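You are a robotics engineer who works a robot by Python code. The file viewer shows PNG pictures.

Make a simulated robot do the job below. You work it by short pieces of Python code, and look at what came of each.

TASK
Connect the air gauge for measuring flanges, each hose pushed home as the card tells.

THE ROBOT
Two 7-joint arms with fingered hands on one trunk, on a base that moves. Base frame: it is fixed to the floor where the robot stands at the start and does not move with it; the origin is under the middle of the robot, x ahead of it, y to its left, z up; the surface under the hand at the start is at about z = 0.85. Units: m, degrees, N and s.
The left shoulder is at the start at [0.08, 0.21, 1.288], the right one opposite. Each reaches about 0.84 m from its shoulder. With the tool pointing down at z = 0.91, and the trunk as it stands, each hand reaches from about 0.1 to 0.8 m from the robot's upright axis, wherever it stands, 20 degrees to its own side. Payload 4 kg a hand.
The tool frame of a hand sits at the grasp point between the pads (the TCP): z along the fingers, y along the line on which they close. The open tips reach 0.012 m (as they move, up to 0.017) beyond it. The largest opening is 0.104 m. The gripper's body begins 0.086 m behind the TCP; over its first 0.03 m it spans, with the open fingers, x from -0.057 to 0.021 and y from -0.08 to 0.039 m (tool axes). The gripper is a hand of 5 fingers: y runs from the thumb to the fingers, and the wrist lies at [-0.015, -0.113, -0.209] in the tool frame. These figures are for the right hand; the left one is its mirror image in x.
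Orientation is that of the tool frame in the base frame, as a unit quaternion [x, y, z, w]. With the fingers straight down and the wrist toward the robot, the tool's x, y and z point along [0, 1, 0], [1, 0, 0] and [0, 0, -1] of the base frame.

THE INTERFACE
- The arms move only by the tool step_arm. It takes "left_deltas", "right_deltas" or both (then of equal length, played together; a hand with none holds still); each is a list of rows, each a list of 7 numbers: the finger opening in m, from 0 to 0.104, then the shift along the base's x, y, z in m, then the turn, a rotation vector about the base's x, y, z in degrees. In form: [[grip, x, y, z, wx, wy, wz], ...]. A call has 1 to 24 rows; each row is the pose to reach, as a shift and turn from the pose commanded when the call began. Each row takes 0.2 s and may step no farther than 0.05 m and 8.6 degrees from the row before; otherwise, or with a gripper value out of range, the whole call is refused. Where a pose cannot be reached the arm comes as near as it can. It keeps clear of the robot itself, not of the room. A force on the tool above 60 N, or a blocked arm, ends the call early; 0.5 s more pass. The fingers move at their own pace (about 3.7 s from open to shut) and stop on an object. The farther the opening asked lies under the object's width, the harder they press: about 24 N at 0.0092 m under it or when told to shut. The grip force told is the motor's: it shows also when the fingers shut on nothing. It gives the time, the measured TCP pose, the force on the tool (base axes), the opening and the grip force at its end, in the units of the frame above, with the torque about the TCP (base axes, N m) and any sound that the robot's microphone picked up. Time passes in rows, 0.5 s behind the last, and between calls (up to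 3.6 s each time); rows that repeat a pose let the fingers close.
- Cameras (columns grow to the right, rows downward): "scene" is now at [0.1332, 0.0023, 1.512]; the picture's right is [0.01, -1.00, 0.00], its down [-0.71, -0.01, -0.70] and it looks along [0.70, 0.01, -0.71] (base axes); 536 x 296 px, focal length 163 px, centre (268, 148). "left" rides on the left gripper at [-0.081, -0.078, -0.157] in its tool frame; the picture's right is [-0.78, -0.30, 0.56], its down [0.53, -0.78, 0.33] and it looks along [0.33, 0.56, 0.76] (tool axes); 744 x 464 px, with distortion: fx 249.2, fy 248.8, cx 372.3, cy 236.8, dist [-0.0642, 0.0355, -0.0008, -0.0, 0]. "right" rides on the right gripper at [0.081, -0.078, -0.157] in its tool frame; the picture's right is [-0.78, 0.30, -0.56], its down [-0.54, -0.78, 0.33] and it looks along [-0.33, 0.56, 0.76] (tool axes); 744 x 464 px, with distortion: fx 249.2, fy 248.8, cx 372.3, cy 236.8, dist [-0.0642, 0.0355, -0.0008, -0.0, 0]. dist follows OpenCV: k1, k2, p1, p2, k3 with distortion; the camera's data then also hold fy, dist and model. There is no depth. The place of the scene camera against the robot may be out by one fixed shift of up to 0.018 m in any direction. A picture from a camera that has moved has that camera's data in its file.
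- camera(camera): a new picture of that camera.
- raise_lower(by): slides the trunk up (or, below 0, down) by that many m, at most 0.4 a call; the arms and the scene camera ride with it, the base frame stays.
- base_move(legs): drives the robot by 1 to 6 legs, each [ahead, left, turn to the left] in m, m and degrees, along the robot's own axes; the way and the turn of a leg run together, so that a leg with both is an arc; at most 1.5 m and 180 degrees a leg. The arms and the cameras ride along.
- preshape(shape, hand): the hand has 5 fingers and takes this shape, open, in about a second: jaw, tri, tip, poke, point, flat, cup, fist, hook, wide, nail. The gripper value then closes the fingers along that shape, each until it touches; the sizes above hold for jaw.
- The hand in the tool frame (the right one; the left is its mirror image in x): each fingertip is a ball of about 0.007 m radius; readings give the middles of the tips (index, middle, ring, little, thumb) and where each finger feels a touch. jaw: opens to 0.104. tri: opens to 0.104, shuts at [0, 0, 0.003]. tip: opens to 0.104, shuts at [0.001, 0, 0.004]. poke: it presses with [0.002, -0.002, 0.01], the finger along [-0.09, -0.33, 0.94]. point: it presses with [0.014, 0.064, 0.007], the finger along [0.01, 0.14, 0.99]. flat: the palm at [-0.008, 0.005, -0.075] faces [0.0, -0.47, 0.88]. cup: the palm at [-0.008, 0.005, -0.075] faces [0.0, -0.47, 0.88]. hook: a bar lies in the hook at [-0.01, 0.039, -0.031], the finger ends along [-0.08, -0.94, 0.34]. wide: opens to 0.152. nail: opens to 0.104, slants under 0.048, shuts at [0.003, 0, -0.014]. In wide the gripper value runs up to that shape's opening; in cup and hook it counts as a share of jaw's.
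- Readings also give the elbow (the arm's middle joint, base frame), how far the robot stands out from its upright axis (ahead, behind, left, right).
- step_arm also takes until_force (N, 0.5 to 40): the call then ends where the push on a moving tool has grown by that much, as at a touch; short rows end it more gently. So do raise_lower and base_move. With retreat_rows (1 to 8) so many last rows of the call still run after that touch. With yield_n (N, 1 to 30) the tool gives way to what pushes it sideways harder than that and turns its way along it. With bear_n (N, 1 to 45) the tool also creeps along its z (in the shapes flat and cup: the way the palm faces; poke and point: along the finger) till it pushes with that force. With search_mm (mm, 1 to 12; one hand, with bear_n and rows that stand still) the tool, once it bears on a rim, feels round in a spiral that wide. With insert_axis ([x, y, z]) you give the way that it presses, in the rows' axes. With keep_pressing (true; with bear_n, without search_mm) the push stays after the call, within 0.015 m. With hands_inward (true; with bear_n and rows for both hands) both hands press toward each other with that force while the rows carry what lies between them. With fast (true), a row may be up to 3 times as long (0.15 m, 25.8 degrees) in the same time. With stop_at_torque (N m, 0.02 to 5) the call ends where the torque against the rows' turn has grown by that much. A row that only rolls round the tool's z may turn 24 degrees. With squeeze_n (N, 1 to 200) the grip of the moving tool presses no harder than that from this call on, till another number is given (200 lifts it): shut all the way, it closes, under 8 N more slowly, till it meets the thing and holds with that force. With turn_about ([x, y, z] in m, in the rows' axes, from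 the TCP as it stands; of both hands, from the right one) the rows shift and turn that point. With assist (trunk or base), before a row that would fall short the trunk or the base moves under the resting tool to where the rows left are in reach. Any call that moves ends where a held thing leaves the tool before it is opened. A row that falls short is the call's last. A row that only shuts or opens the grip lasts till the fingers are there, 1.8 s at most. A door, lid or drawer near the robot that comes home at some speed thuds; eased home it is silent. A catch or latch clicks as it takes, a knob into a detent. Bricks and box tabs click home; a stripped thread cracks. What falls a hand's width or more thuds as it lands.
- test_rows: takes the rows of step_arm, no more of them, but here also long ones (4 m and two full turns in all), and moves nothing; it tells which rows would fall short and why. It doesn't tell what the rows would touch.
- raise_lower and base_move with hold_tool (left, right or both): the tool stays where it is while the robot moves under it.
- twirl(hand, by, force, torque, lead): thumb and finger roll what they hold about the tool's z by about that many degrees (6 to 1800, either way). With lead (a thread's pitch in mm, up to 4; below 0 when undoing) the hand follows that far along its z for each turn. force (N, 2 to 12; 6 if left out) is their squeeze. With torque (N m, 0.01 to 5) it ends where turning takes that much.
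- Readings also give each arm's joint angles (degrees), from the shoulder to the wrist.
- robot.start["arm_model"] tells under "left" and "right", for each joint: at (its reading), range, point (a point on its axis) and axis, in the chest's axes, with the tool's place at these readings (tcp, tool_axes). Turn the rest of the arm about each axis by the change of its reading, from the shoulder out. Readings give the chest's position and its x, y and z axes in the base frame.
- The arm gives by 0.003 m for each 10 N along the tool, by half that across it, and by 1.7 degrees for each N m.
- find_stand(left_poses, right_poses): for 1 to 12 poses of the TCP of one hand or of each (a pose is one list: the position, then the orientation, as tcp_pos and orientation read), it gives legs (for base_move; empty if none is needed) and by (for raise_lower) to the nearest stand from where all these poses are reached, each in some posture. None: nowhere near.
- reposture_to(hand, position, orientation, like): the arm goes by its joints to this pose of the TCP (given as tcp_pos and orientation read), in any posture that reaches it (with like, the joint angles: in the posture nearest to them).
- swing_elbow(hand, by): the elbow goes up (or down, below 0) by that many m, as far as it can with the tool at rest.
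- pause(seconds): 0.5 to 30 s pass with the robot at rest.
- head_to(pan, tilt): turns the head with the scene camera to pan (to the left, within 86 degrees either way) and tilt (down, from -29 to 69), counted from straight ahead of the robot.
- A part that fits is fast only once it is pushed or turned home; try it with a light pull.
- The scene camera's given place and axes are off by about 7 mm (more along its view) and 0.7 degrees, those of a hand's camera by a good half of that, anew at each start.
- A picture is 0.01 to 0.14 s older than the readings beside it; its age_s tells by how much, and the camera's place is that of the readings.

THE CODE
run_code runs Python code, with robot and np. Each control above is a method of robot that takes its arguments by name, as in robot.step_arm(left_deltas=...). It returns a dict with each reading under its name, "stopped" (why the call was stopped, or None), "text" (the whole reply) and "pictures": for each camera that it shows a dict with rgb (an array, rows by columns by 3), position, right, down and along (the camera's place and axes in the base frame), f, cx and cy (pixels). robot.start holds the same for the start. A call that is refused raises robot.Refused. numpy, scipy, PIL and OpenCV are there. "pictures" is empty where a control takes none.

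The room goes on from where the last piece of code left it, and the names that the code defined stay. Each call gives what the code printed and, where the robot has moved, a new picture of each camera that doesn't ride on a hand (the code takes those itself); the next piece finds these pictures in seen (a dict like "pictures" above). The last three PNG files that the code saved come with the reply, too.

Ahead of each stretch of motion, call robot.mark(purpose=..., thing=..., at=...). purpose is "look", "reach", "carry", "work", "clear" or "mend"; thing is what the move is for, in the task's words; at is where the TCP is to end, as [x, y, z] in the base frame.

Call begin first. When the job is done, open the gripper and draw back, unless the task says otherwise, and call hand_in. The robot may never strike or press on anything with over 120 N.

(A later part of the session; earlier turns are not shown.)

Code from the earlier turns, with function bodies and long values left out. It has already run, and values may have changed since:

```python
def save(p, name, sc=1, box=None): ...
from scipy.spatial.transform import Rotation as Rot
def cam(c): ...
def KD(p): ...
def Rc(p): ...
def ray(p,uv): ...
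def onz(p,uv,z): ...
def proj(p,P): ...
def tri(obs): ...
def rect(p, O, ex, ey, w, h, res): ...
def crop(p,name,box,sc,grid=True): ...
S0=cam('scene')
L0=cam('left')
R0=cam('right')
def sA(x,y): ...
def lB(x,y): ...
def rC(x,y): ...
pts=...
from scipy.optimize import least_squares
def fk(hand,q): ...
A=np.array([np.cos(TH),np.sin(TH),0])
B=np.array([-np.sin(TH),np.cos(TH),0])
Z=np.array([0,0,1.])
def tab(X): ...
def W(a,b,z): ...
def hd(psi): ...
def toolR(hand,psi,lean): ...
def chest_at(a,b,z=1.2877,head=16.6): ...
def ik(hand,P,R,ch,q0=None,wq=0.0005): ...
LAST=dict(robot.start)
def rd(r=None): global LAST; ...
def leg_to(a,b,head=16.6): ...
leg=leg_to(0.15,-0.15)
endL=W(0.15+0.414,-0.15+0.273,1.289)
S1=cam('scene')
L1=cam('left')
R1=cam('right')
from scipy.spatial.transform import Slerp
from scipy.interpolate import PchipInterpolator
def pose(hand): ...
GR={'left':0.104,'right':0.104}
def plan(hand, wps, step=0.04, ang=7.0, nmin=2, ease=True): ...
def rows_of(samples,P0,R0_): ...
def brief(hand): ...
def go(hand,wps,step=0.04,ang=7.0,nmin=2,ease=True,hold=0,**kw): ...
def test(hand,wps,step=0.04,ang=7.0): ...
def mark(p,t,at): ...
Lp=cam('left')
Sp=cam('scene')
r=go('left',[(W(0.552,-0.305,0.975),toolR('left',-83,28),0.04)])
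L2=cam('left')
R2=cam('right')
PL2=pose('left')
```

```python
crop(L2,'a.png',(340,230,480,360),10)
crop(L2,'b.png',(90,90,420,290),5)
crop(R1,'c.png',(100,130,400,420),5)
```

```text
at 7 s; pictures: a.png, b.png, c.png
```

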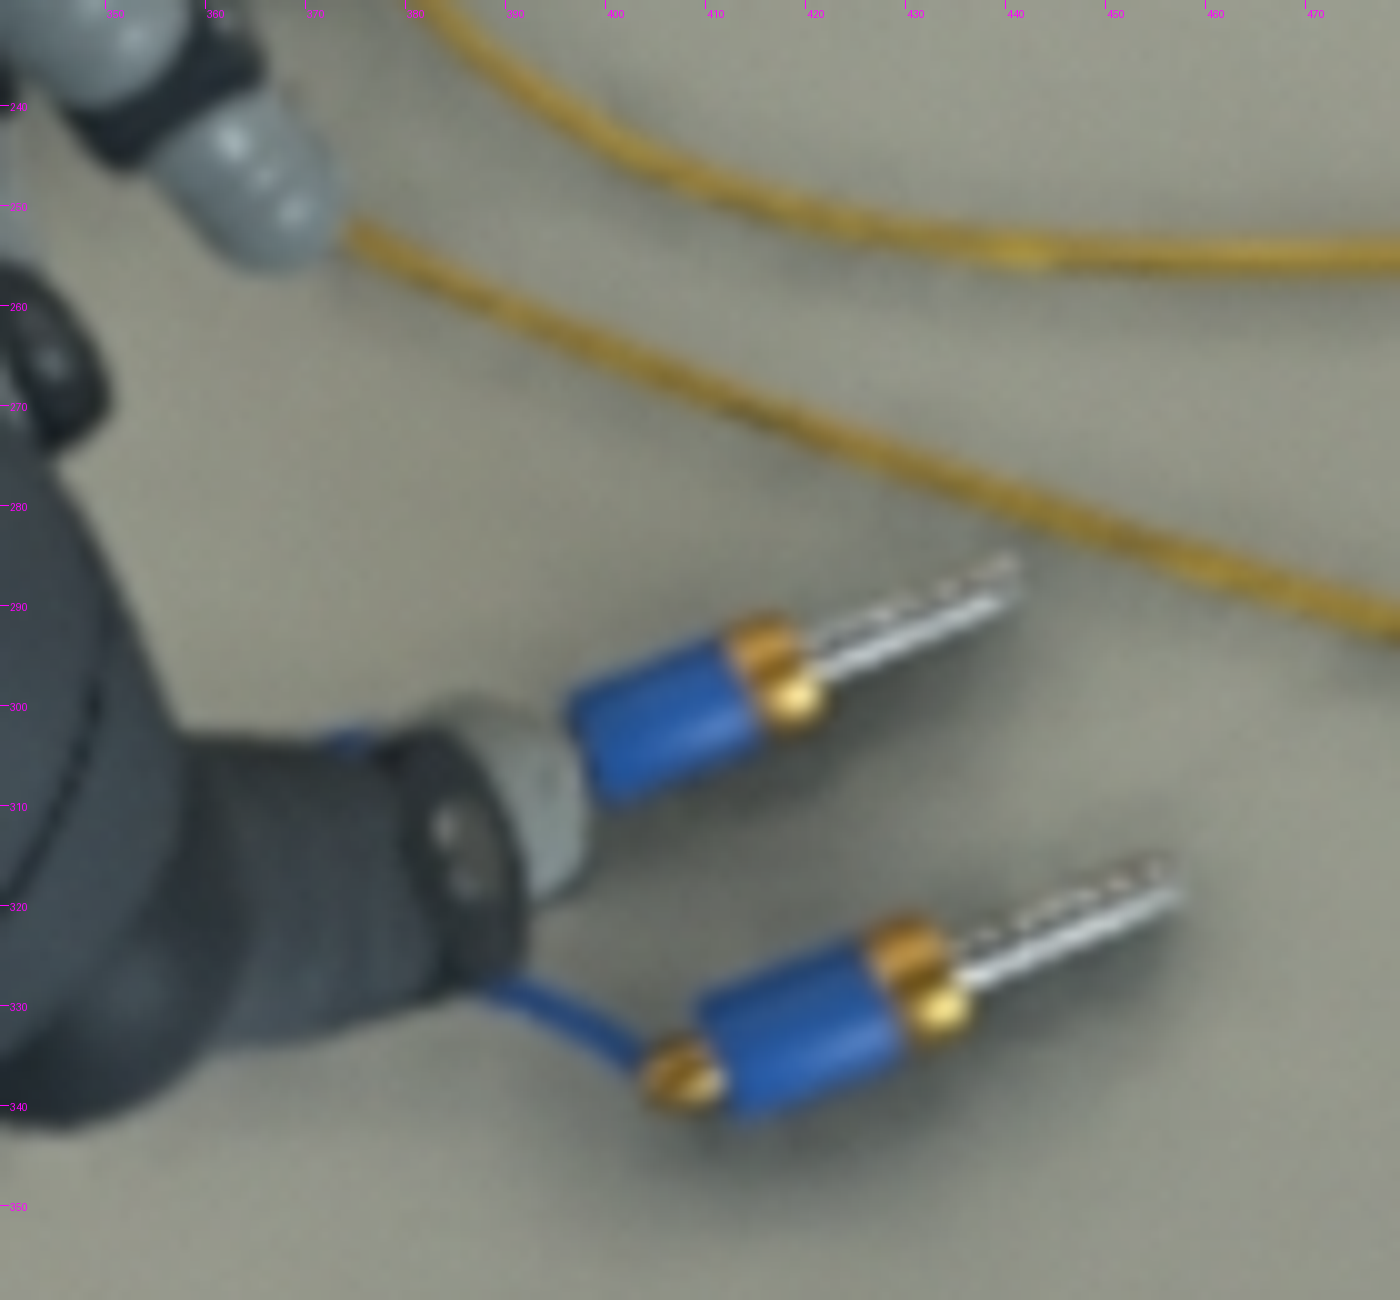

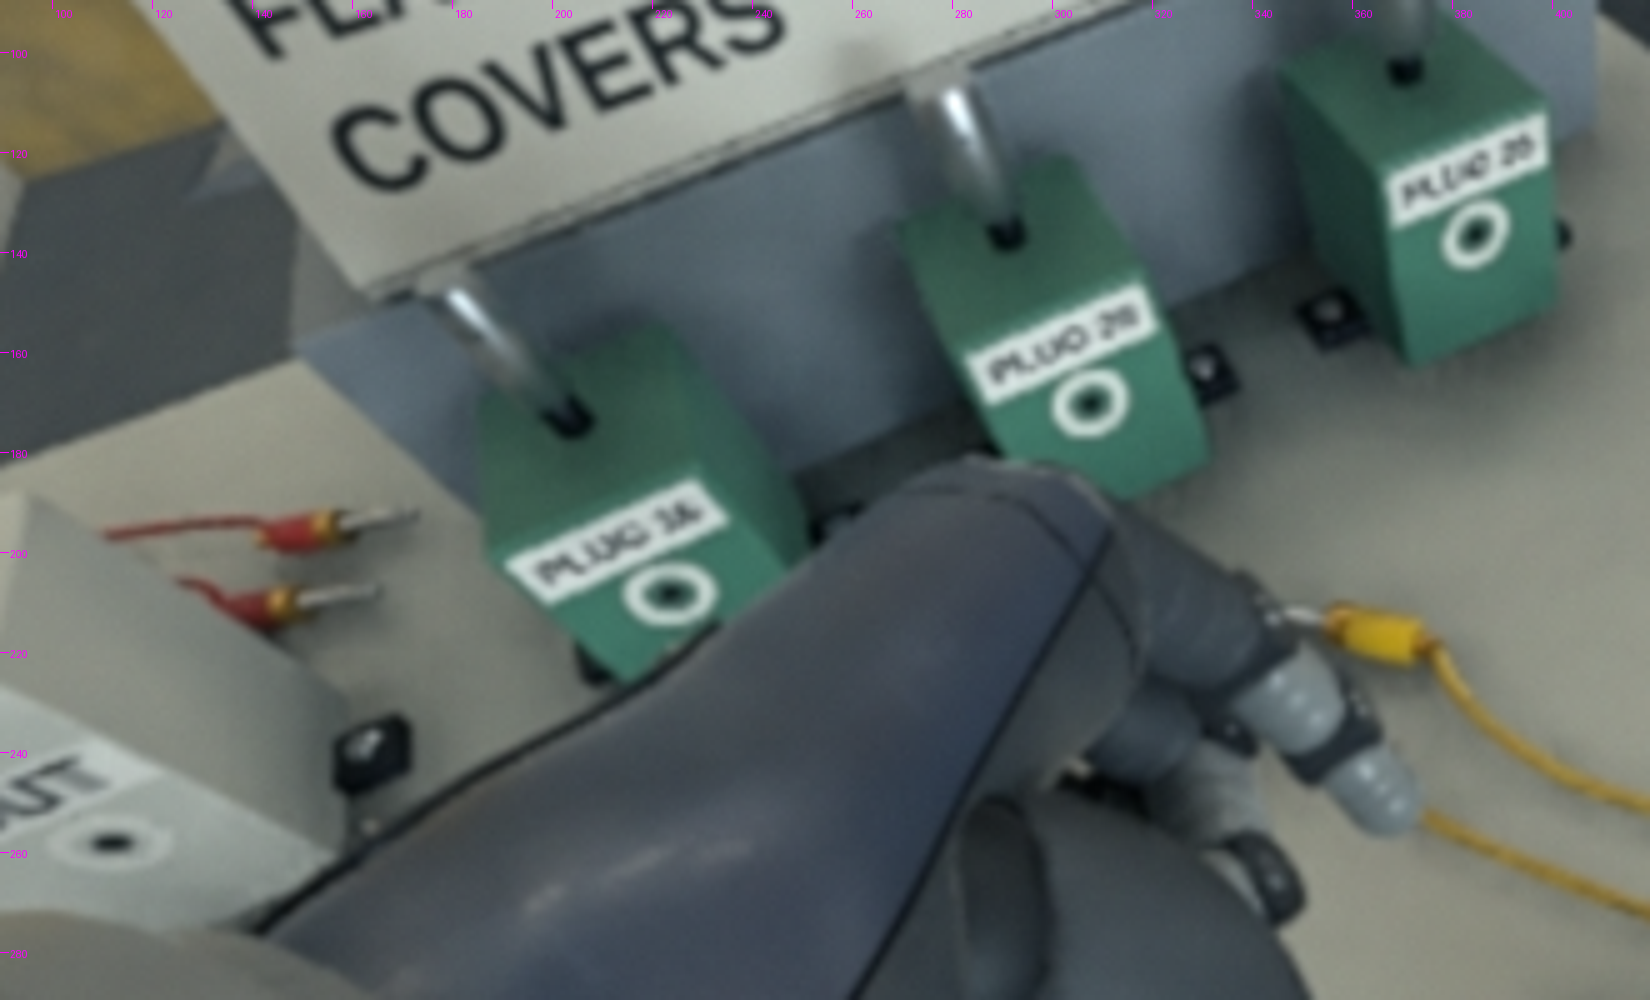

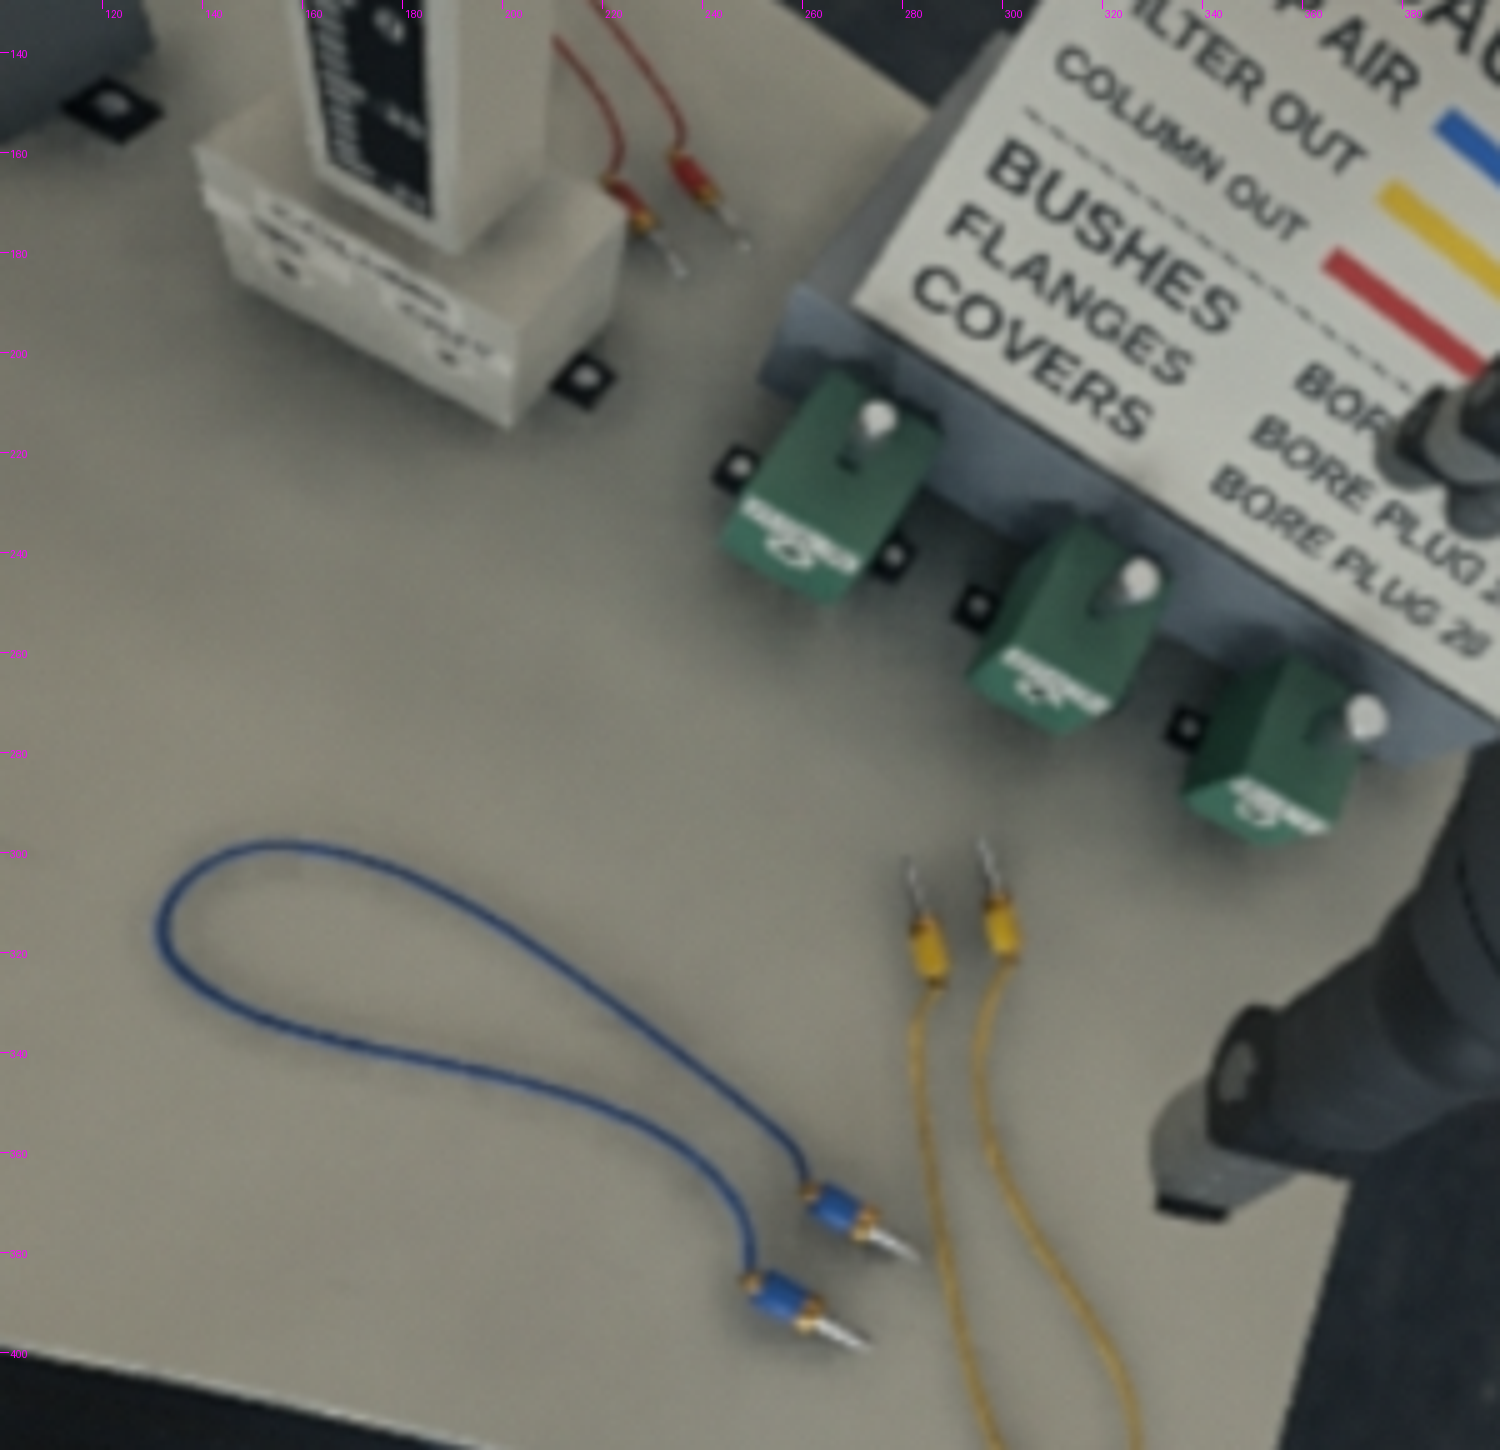

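```python
crop(L1,'a.png',(330,0,744,300),4)
crop(S1,'b.png',(130,90,400,255),6)
```

```text
at 7 s; pictures: a.png, b.png
```

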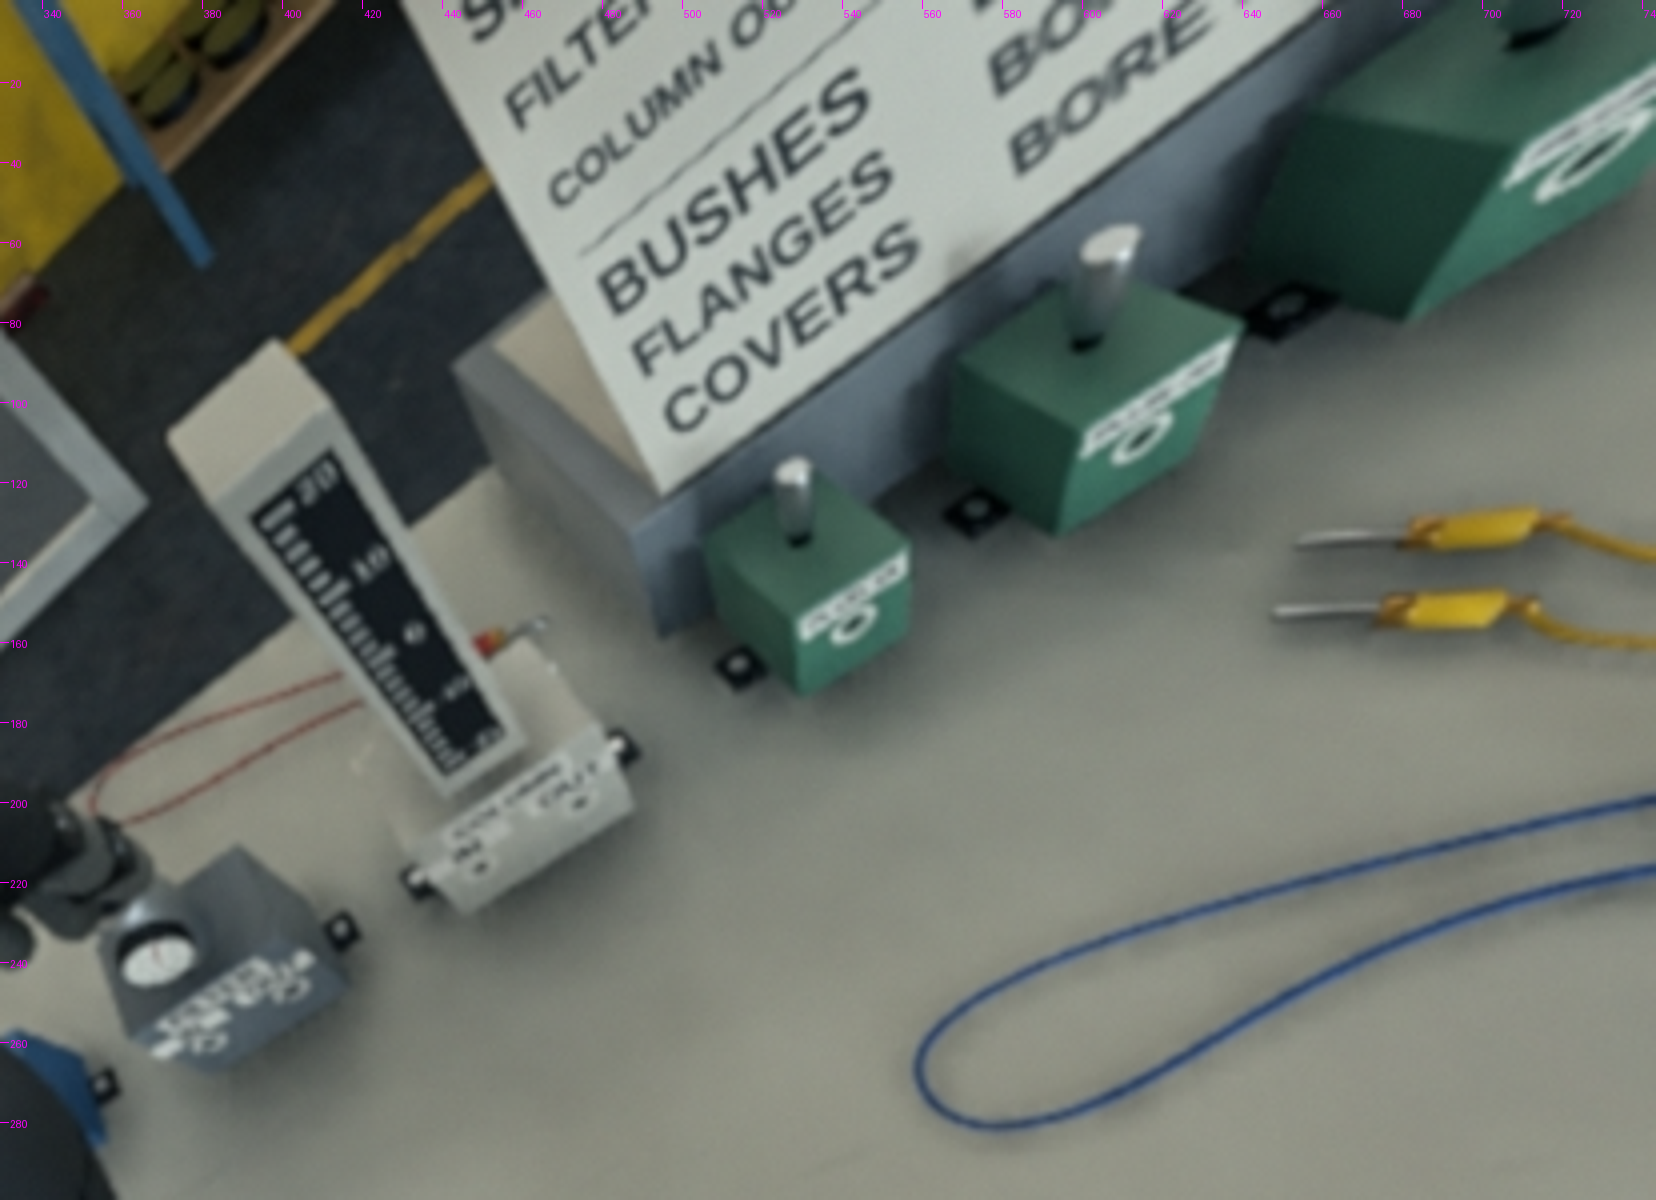

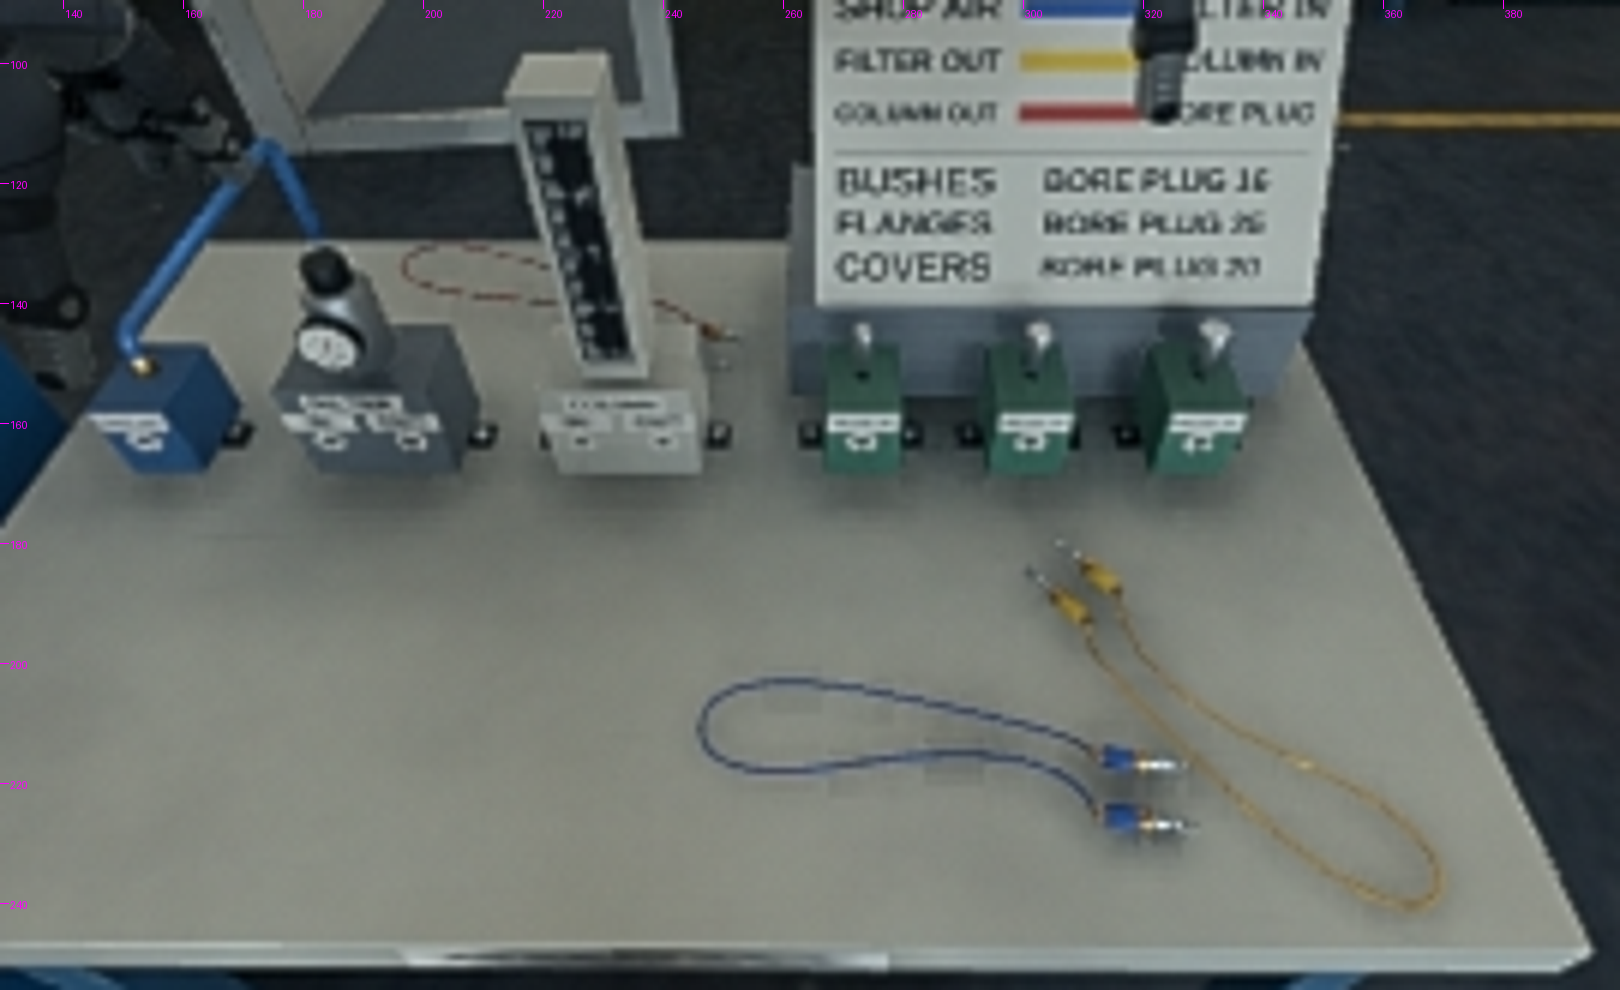

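```python
def cv_(x0,y0,sc): return lambda x,y:(x0+x/sc-.5,y0+y/sc-.5)
V={'S0':('scene',S0),'S1':('scene',S1),'L0':('left',L0),'L1':('left',L1),'L2':('left',L2),'R0':('right',R0),'R1':('right',R1)}
OBS={k:{} for k in V}
for k,(a,b,c) in pts.items():
    OBS['S0'][k]=a;OBS['L0'][k]=b;OBS['R0'][k]=c
del OBS['L0']['screwcol']
OBS['S0'].update(fin=sA(396,697),shop=sA(199,739),cardBL=sA(827,491),cardTL=sA(768,153),colBL=sA(552,283),colBR=sA(628,275),colFL=sA(555,312),colFR=sA(637,303),tabFR=sA(1507,826))
OBS['L0'].update(fin=lB(160,1033),cardBL=lB(426,480),cardTL=lB(76,96),colBL=lB(6,466),colBR=lB(76,374),colFL=lB(52,503),colFR=lB(127,402),tabFL=(743/2-.5,883/2-.5))
OBS['R0'].update(cardBL=rC(1060,510),red1=rC(889,452),cardBR=rC(1573,751))
f=cv_(330,0,4)
OBS['L1'].update(g1=f(852,624),g2=f(1141,439),g3=f(1594,158),colin=f(479,867),colout=f(580,802),fout=f(290,989),fin=f(207,1041),screwf=f(341,929),screwg1=f(739,664),screwg2=f(977,510),screwg3=f(1288,305),cardBL=f(661,497),colBL=f(167,436),colBR=f(275,339),colFL=f(221,506),colFR=f(331,402),yel1=f(1488,528),yel2=f(1458,609),screws=f(101,1085),tabFL=(707/2-.5,878/2-.5))
f=cv_(130,90,6)
OBS['S1'].update(g1=f(861,441),g2=f(1029,441),g3=f(1196,441),colin=f(581,441),colout=f(663,441),fout=f(412,441),fin=f(330,441),shop=f(144,441),screws=f(236,433),screwf=f(482,433),screwcol=f(719,433),screwg1=f(811,434),screwg2=f(970,434),screwg3=f(1128,433),cardBL=f(817,305),cardBR=f(1313,305),colBL=f(521,55),colBR=f(605,55),colFL=f(505,97),colFR=f(596,97),yel1=f(1103,578),yel2=f(1071,608),blue1=f(1119,760),blue2=f(1121,818),tabFR=f(1592,950),tabFL=(244/3-.5,742/3-.5))
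f=cv_(100,130,5)
OBS['R1'].update(g1=f(789,550),g2=f(1040,692),g3=f(1255,815),colin=f(290,270),colout=f(449,359),screwf=f(113,103),screwcol=f(586,377),screwg1=f(739,466),screwg2=f(978,605),screwg3=f(1190,728),cardBL=f(851,303),yel1=f(1002,931),yel2=f(930,956),blue1=f(837,1209),blue2=f(780,1297),red1=f(693,179),colBL=(346/2-.5,62/2-.5),colBR=(433/2-.5,129/2-.5),colFL=(279/2-.5,89/2-.5),colFR=(378/2-.5,163/2-.5),tabFR=(689/2-.5,916/2-.5),cardTL=(690/2-.5,147/2-.5))
f=cv_(90,90,5); g=cv_(340,230,10)
OBS['L2'].update(g1=f(670,594),g2=f(1090,403),g3=f(1475,233),colout=f(111,844),screwcol=f(368,742),screwg3=f(1331,310),cardBL=f(368,291),yel1=f(1385,638),red1=f(290,533),blue1=g(668,721),blue2=g(802,1030),tabFR=(1304/2-.5,549/2-.5),cardBR=(812/2-.5,109/2-.5))
PORTS=['shop','fin','fout','colin','colout','g1','g2','g3']
CAL={c:np.zeros(6) for c in ('scene','left','right')}
def adj(p,d):
    q=dict(p); R=Rc(p); U,_,Vt=np.linalg.svd(R); R=U@Vt
    q['position']=np.array(p['position'])+R@d[:3]; R=R@Rot.from_rotvec(d[3:]).as_matrix()
    q['right'],q['down'],q['along']=R.T; return q
def C(c,p): return adj(p,CAL[c])
KNOWN=[('L2',PL2[0]+PL2[1]@np.array([0.0001,0.027,0.0037]),g(272,200),1.0)]
LM={}
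def BA(show=True):
    global LM,VD
    names=sorted({n for o in OBS.values() for n in o if sum(n in oo for oo in OBS.values())>=2}); vs=list(V); cs=list(CAL)
    X0=np.array([LM[n] if n in LM else tri([(V[v][1],OBS[v][n]) for v in vs if n in OBS[v]])[0] for n in names])
    def un(x): return x[:18].reshape(3,6),x[18:18+6*len(vs)].reshape(-1,6),x[18+6*len(vs):].reshape(-1,3)
    def res(x,det=False):
        c,vd,X=un(x); out=[];D={}
        for i,v in enumerate(vs):
            p=adj(V[v][1],c[cs.index(V[v][0])]+vd[i]); ns=[n for n in OBS[v] if n in names]
            if ns:
                e=proj(p,X[[names.index(n) for n in ns]])-np.array([OBS[v][n] for n in ns]); out.append(e.ravel()/0.4); D[v]=dict(zip(ns,e.round(1).tolist()))
            for kv,P,uv,s in KNOWN:
                if kv==v: e=proj(p,P)[0]-uv; out.append(e/s); D.setdefault(v,{})['known']=e.round(1).tolist()
            out.append(vd[i]/np.array([.0005]*3+[.0015]*3))
        out.append((c/np.array([[.01]*3+[.012]*3,[.004]*3+[.007]*3,[.004]*3+[.007]*3])).ravel())
        Pp=X[[names.index(n) for n in PORTS]]; out.append((Pp[:,2]-Pp[:,2].mean())/0.0003)
        a_=Pp@A;b_=Pp@B; out.append((a_-np.polyval(np.polyfit(b_,a_,1),b_))/0.0005)
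        return D if det else np.concatenate(out)
    s=least_squares(res,np.r_[np.concatenate([CAL[c] for c in cs]),np.zeros(6*len(vs)),X0.ravel()],loss='soft_l1',f_scale=2,x_scale=0.001)
    c,vd,X=un(s.x)
    for i,k in enumerate(cs): CAL[k]=c[i]
    LM=dict(zip(names,X)); VD=dict(zip(vs,vd))
    if show:
        sd=np.sqrt(np.diag(np.linalg.inv(s.jac.T@s.jac))); sc,_,sX=un(sd)
        for i,k in enumerate(cs): print(k,(c[i][:3]*1000).round(1),np.degrees(c[i][3:]).round(2),'sd',(sc[i][:3]*1000).round(1))
        for n,x,e in zip(names,X,sX):
            if show==True or n in PORTS: print(n,tab(x),(e*1000).round(1))
        for v,d in res(s.x,True).items(): print(v,(VD[v][:3]*1000).round(1),np.degrees(VD[v][3:]).round(2),{k:e for k,e in d.items() if np.hypot(*e)>0.8 or k=='known'})
BA()
for n,uv in dict(b1c=g(668,721),b1tip=g(1012,577),b1sh=g(815,665),b2c=g(802,1030),b2tip=g(1178,877),b2sh=g(958,970),b2rear=g(715,1062),b2tail=g(645,1087),b2w1=g(780,970),b2w2=g(825,1088)).items():
    print(n,tab(onz(C('left',L2),uv,LM['blue1'][2])))
```

```text
scene [ -3.8  -2.1 -17.8] [ 0.55 -0.16  0.06] sd [2.4 3.1 2.1]
left [ 0.2  1.6 -2.4] [-0.49 -0.02 -0.05] sd [1.  1.1 2.3]
right [ 5.   3.1 -1.2] [ 0.1  -0.08  0.18] sd [1.9 1.8 2. ]
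blue1 [ 0.5558 -0.3359  0.8585] [1.7 1.  3.1]
blue2 [ 0.5177 -0.3303  0.8596] [1.6 1.  3.1]
cardBL [ 0.8996 -0.1256  0.9622] [2.2 1.3 2.9]
cardBR [ 0.9019 -0.5468  0.9616] [4.8 1.8 3.4]
cardTL [ 1.052  -0.1251  1.2231] [3.8 1.8 2.9]
colBL [0.8713 0.0631 1.2079] [2.2 1.7 2.5]
colBR [0.872  0.0082 1.2079] [2.3 1.6 2.6]
colFL [0.8184 0.0626 1.2066] [2.1 1.7 2.5]
colFR [0.8174 0.0075 1.2079] [2.1 1.4 2.5]
colin [0.8015 0.069  0.8953] [1.9 1.5 2.9]
colout [0.8017 0.0014 0.8954] [1.9 1.3 2.9]
fin [0.8011 0.28   0.8954] [2.1 1.9 2.9]
fout [0.8008 0.2105 0.8953] [2.  1.7 2.9]
g1 [ 0.8027 -0.164   0.8953] [2.  1.1 2.9]
g2 [ 0.8034 -0.3042  0.8954] [2.1 1.  2.9]
g3 [ 0.8036 -0.4438  0.8954] [2.3 1.2 2.9]
red1 [ 0.9725 -0.0106  0.8613] [2.8 2.  3.6]
screwcol [ 0.8436 -0.0384  0.8577] [2.2 1.6 3.3]
screwf [0.8409 0.172  0.8593] [2.4 2.1 3.9]
screwg1 [ 0.8422 -0.1199  0.8594] [2.5 1.2 3.8]
screwg2 [ 0.8434 -0.2605  0.8576] [2.7 1.2 3.7]
screwg3 [ 0.8447 -0.401   0.8574] [2.5 1.2 3.2]
screws [0.8433 0.3949 0.8545] [ 6.  10.2 12.7]
shop [0.7999 0.4347 0.8953] [2.3 2.7 2.9]
tabFL [0.4406 0.5499 0.8448] [2.3 4.9 6.3]
tabFR [ 0.4459 -0.6003  0.8505] [1.8 2.5 3.4]
yel1 [ 0.6953 -0.3506  0.8594] [2. 1. 3.]
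yel2 [ 0.6696 -0.3217  0.8607] [2.  1.3 3.4]
S0 [ 0.1  0.1 -0.2] [-0.03  0.07 -0.05] {'colFL': [-0.4, 0.8], 'colFR': [-0.7, 0.4]}
S1 [-0.1 -0.1  0.2] [ 0.04 -0.07  0.05] {}
L0 [-0.2  0.  -0. ] [-0.01 -0.06  0.02] {'colFL': [-0.2, -0.9]}
L1 [ 0.4 -0.1  0. ] [-0.01  0.07 -0.06] {'cardBL': [0.6, -0.8], 'colFL': [-2.2, -0.1]}
L2 [-0.2  0.1 -0. ] [-0.   -0.01  0.04] {'known': [-0.2, 0.2]}
R0 [ 0.   0.  -0.3] [-0.02 -0.06 -0.  ] {'fout': [0.2, -1.7]}
R1 [ 0.  -0.   0.2] [0.02 0.06 0.01] {'colin': [-0.2, -0.8]}
b1c [ 0.5557 -0.3361  0.8585]
b1tip [ 0.5506 -0.3814  0.8585]
b1sh [ 0.553  -0.3549  0.8585]
b2c [ 0.5178 -0.3308  0.8585]
b2tip [ 0.5116 -0.3768  0.8585]
b2sh [ 0.515  -0.3495  0.8585]
b2rear [ 0.5195 -0.3206  0.8585]
b2tail [ 0.5209 -0.3124  0.8585]
b2w1 [ 0.5246 -0.3322  0.8585]
b2w2 [ 0.5114 -0.3297  0.8585]
at 7 s; pictures: none, as the robot has not moved
```

```python
PIN=np.array([0,-0.0004,0.003])
def tcp_for(P,R): return np.array(P)-R@PIN
Rg=toolR('left',-80.3,28); Pg=W(0.5557,-0.3361,0.8585)
r=go('left',[(tcp_for(Pg+0.028*Z,Rg),Rg,0.027)],step=0.03)
L3=cam('left');PL3=pose('left'); print(r['left_fingertips'])
crop(L3,'a.png',(330,210,490,360),9)
print(proj(C('left',L3),[Pg,PL3[0]+PL3[1]@np.array(r['left_fingertips'][0]),PL3[0]+PL3[1]@np.array(r['left_fingertips'][4])]))
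crop(L3,'b.png',(0,0,400,230),4)
```

```text
t 8.7 stopped None | left tab [ 0.5533 -0.3369  0.8884] F(tab) [-0.3  0.8 -0.8] T [-0.02, 0.05, -0.01] open 0.0273 gf 0.0 q [1.9, 53.7, -101.1, 86.7, 10.6, -56.6, 111.9] elbow [0.4812 0.0869 1.1157]
    ["left joints allow a turn about the tool's z of: [360.0, -130.0]"]
[[0.0007, 0.0199, 0.0051], [0.0092, -0.004, -0.0467], [0.0251, -0.0071, -0.0553], [0.0354, -0.0079, -0.0618], [-0.0002, -0.0212, 0.0031]]
[[377.05891477 288.02383165]
 [370.69073268 257.42047472]
 [386.09625672 301.6057259 ]]
at 9 s; pictures: scene, a.png, b.png
```

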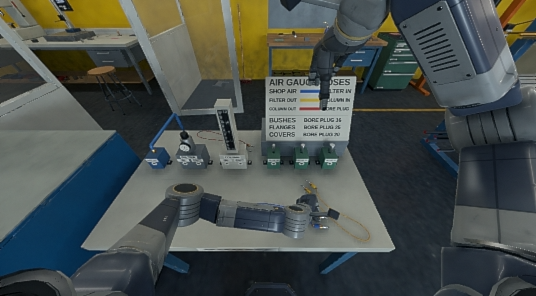

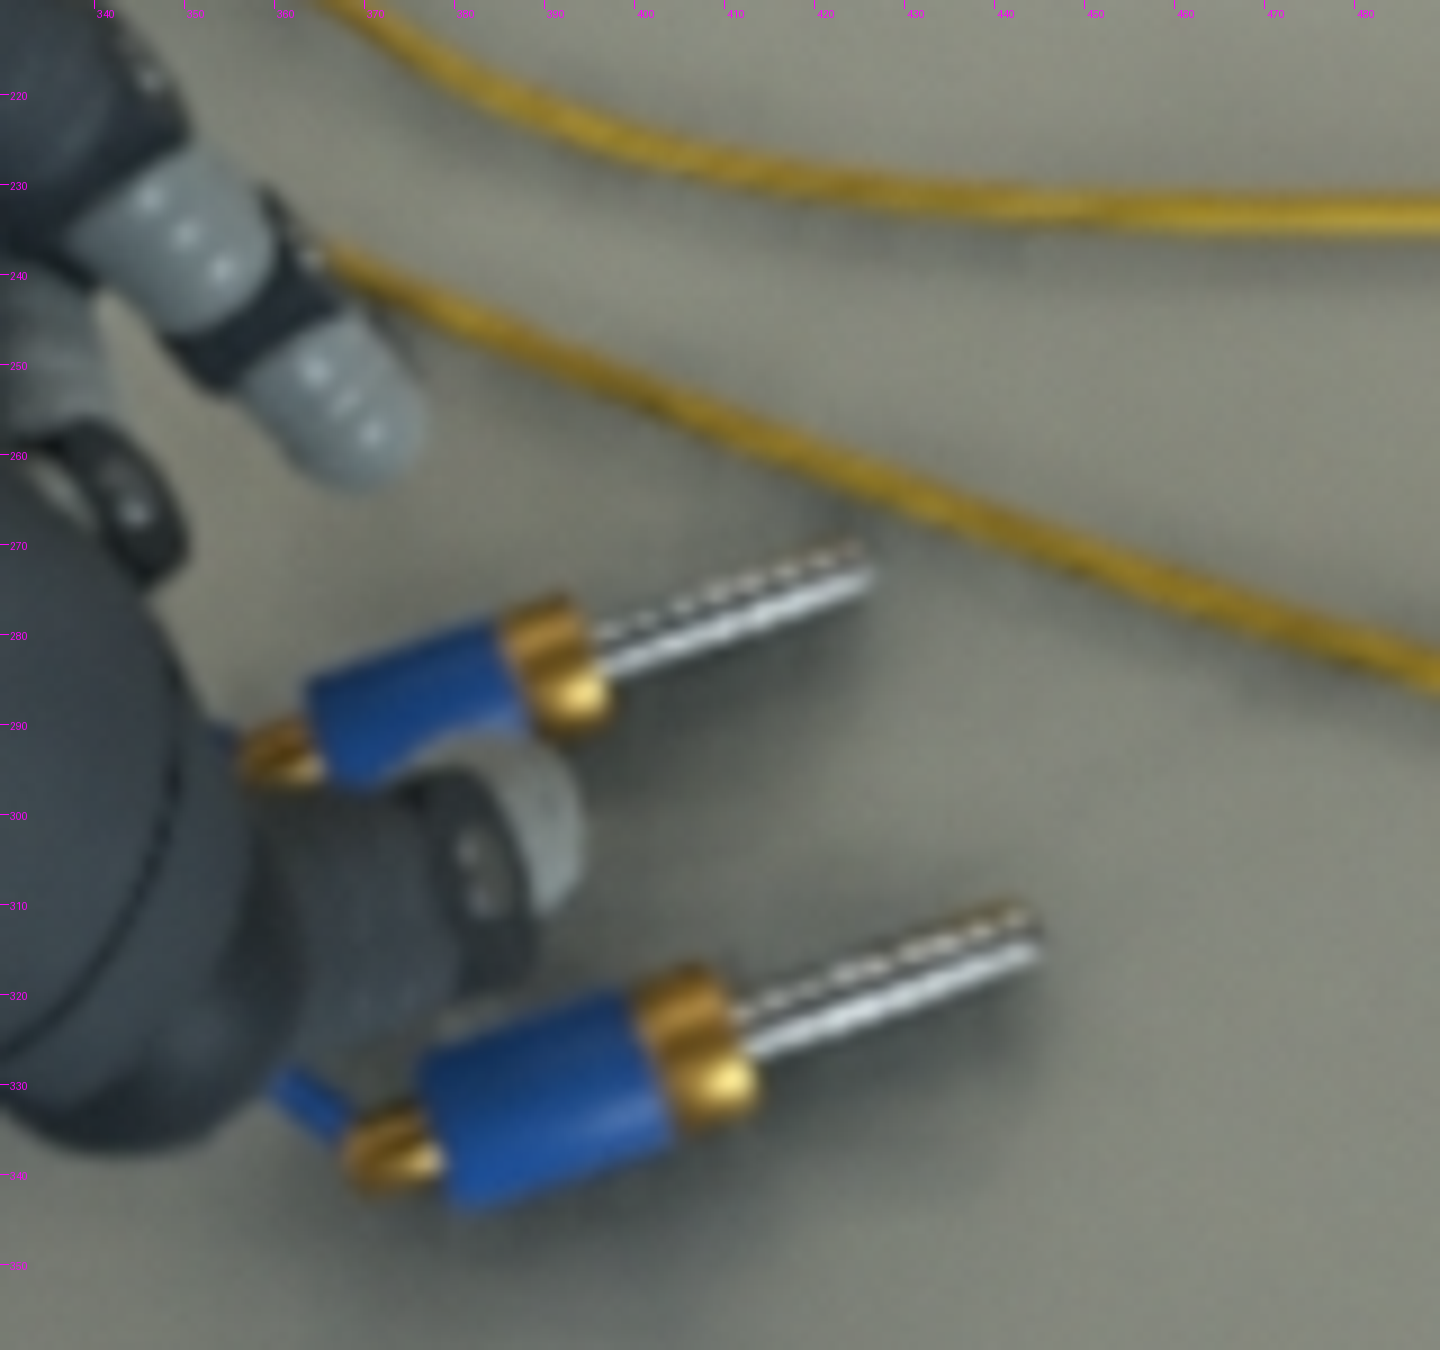

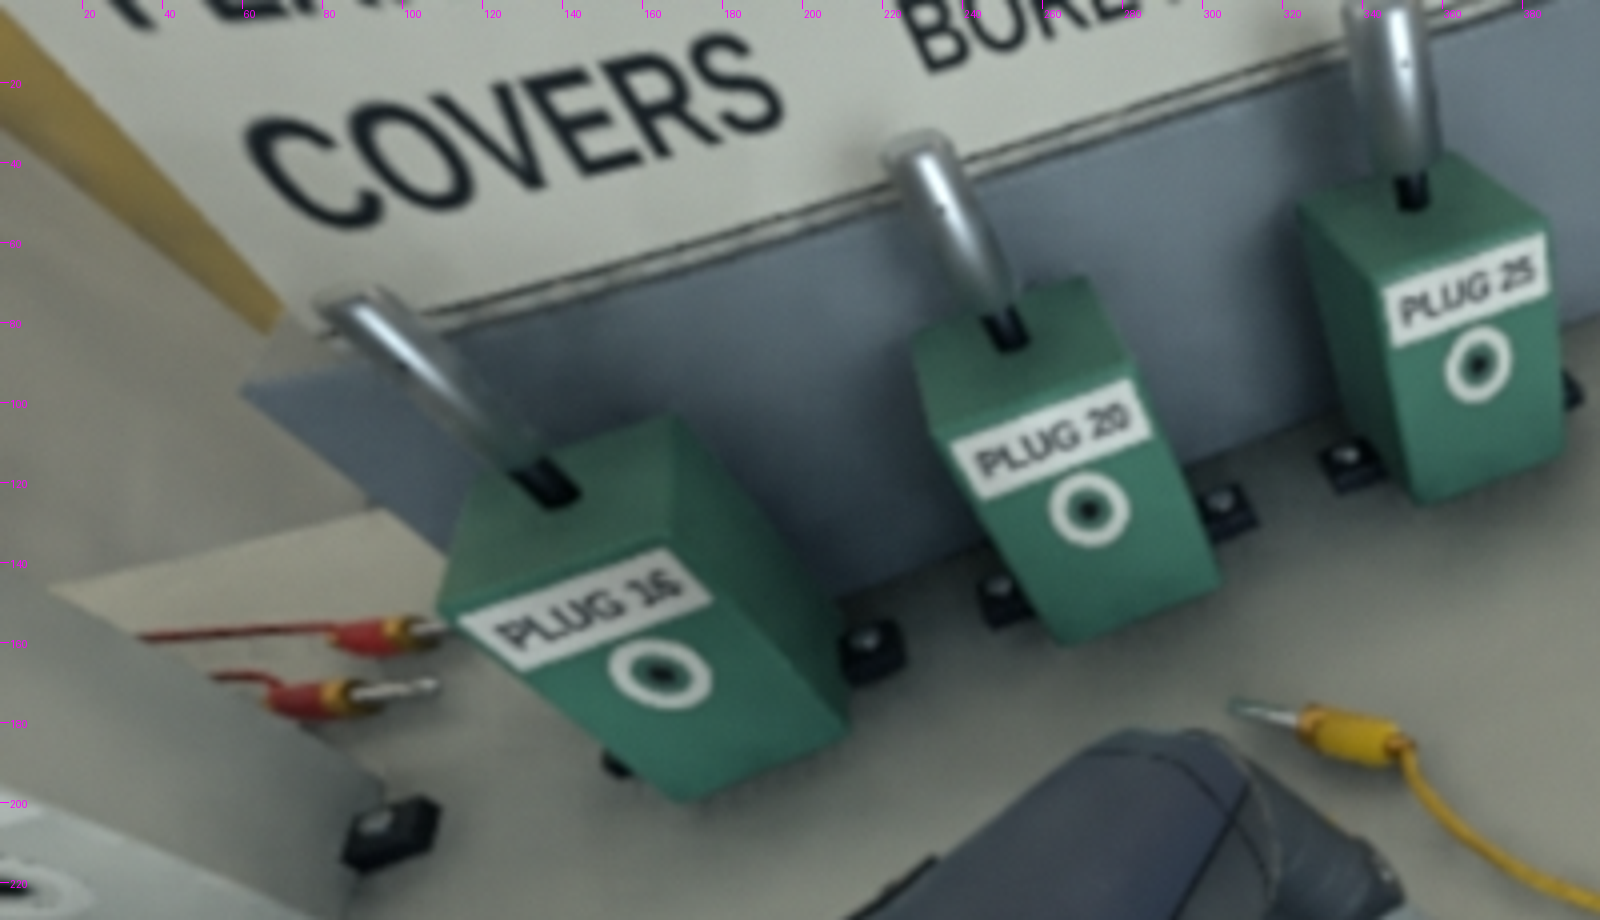

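```python
V['L3']=('left',L3); f=cv_(0,0,4); g3_=cv_(330,210,9)
OBS['L3']=dict(g1=f(661,674),g2=f(1090,510),g3=f(1478,364),screwcol=f(376,822),screwg3=f(1347,455),screwg2=f(1001,586),yel1=f(1358,737),red1=f(364,637),blue1=g3_(417,712),blue2=g3_(545,1099),b1tip=g3_(866,560),b2tip=g3_(1033,930),red2=f(301,701))
OBS['L2'].update(b1tip=g(1012,577),b2tip=g(1178,877))
OBS['R1'].update(red2=cv_(100,130,5)(627,203))
KNOWN.append(('L3',PL3[0]+PL3[1]@np.array([0.0007,0.0199,0.0051]),g3_(355,420),1.0))
BA(2)
print(tab(LM['blue1']),tab(LM['b1tip']),tab(LM['blue2']),tab(LM['b2tip']),tab(LM['red1']),tab(LM['red2']))
for n,uv in dict(c=g3_(417,712),tip=g3_(866,560),tail=g3_(245,765)).items(): print(n,tab(onz(C('left',L3),uv,LM['blue1'][2])))
```

```text
scene [ -3.9  -2.  -17.8] [ 0.47 -0.12  0.01] sd [2.4 3.1 2. ]
left [ 0.5  1.8 -2.1] [-0.56  0.09 -0.05] sd [0.8 1.  2.3]
right [ 4.8  3.4 -0.9] [ 0.03 -0.1   0.1 ] sd [1.8 1.7 1.9]
colin [0.8005 0.0688 0.8938] [1.8 1.3 2.6]
colout [0.8008 0.0011 0.8939] [1.7 1.2 2.6]
fin [0.7999 0.2797 0.8939] [2.  1.7 2.6]
fout [0.7997 0.2103 0.8938] [1.9 1.5 2.6]
g1 [ 0.802  -0.1645  0.8938] [1.8 1.  2.6]
g2 [ 0.8027 -0.3049  0.8938] [1.9 0.9 2.6]
g3 [ 0.8031 -0.4448  0.8939] [2.1 0.9 2.6]
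shop [0.7986 0.4343 0.8938] [2.2 2.5 2.6]
S0 [ 0.1  0.1 -0.2] [-0.03  0.08 -0.05] {'colFL': [-0.4, 0.8], 'colFR': [-0.7, 0.4]}
S1 [-0.1 -0.1  0.2] [ 0.03 -0.08  0.05] {}
L0 [-0.2 -0.1 -0.1] [ 0.01 -0.06 -0.01] {'colFL': [-0.2, -1.0]}
L1 [ 0.4 -0.   0.1] [-0.02  0.05 -0.06] {'cardBL': [0.6, -0.8], 'colFL': [-2.2, -0.1]}
L2 [-0.3  0.1 -0.2] [-0.05 -0.01  0.01] {'screwcol': [-1.0, 0.4], 'known': [-0.9, -0.6]}
R0 [ 0.1  0.  -0.2] [-0.01 -0.04 -0.  ] {'fout': [0.2, -1.7]}
R1 [-0.   0.   0.2] [0.01 0.04 0.01] {'colin': [-0.1, -0.8]}
L3 [ 0.1 -0.   0.2] [0.03 0.01 0.07] {'known': [0.7, 0.9]}
[ 0.5545 -0.3357  0.8595] [ 0.5519 -0.3843  0.8499] [ 0.5165 -0.3304  0.8599] [ 0.5108 -0.3773  0.8559] [ 0.9728 -0.0101  0.8578] [0.9364 0.0039 0.8581]
c [ 0.5546 -0.3353  0.8595]
tip [ 0.5484 -0.3817  0.8595]
tail [ 0.5573 -0.318   0.8595]
at 9 s; pictures: none, as the robot has not moved
```

```python
PIN=np.array([0.0002,-0.0006,0.004])
Rg=toolR('left',-81.3,28); Pg=W(0.5546,-0.3354,0.8585)
r=go('left',[(tcp_for(Pg+0.012*Z,Rg),Rg,0.027),(tcp_for(Pg-0.005*Z,Rg),Rg,0.027)],step=0.003,until_force=2.5,ease=False)
P,R=pose('left'); print([tab(P+R@np.array(t)) for t in r['left_fingertips']])
L4=cam('left'); crop(L4,'a.png',(300,210,490,360),7)
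```

```text
t 11.5 stopped stopped in row 11 (left hand): the force on the tool changed by as much as was asked; the commanded pose now lies on the row's line, as far along as the tool got | left tab [ 0.5573 -0.332   0.8643] F(tab) [ 0.3 -0.5  0.3] T [-0.03, 0.0, -0.01] open 0.029 gf 0.1 q [2.4, 51.3, -102.8, 82.8, 7.2, -52.3, 112.8] elbow [0.4728 0.0859 1.1042]
    ['left_touch: [-, -, -, -, [0.0061, -0.0227, 0.011]]', "left joints allow a turn about the tool's z of: [360.0, -140.0]", "stopped in row 11 (left hand): the force on the tool changed by as much as was asked; the commanded pose now lies on the row's line, as far along as the tool got"]
[array([ 0.5781, -0.3365,  0.8614]), array([ 0.5571, -0.3017,  0.9012]), array([ 0.5565, -0.2834,  0.9013]), array([ 0.5573, -0.2712,  0.9022]), array([ 0.5352, -0.3304,  0.8614])]
at 12 s; pictures: scene, a.png
```

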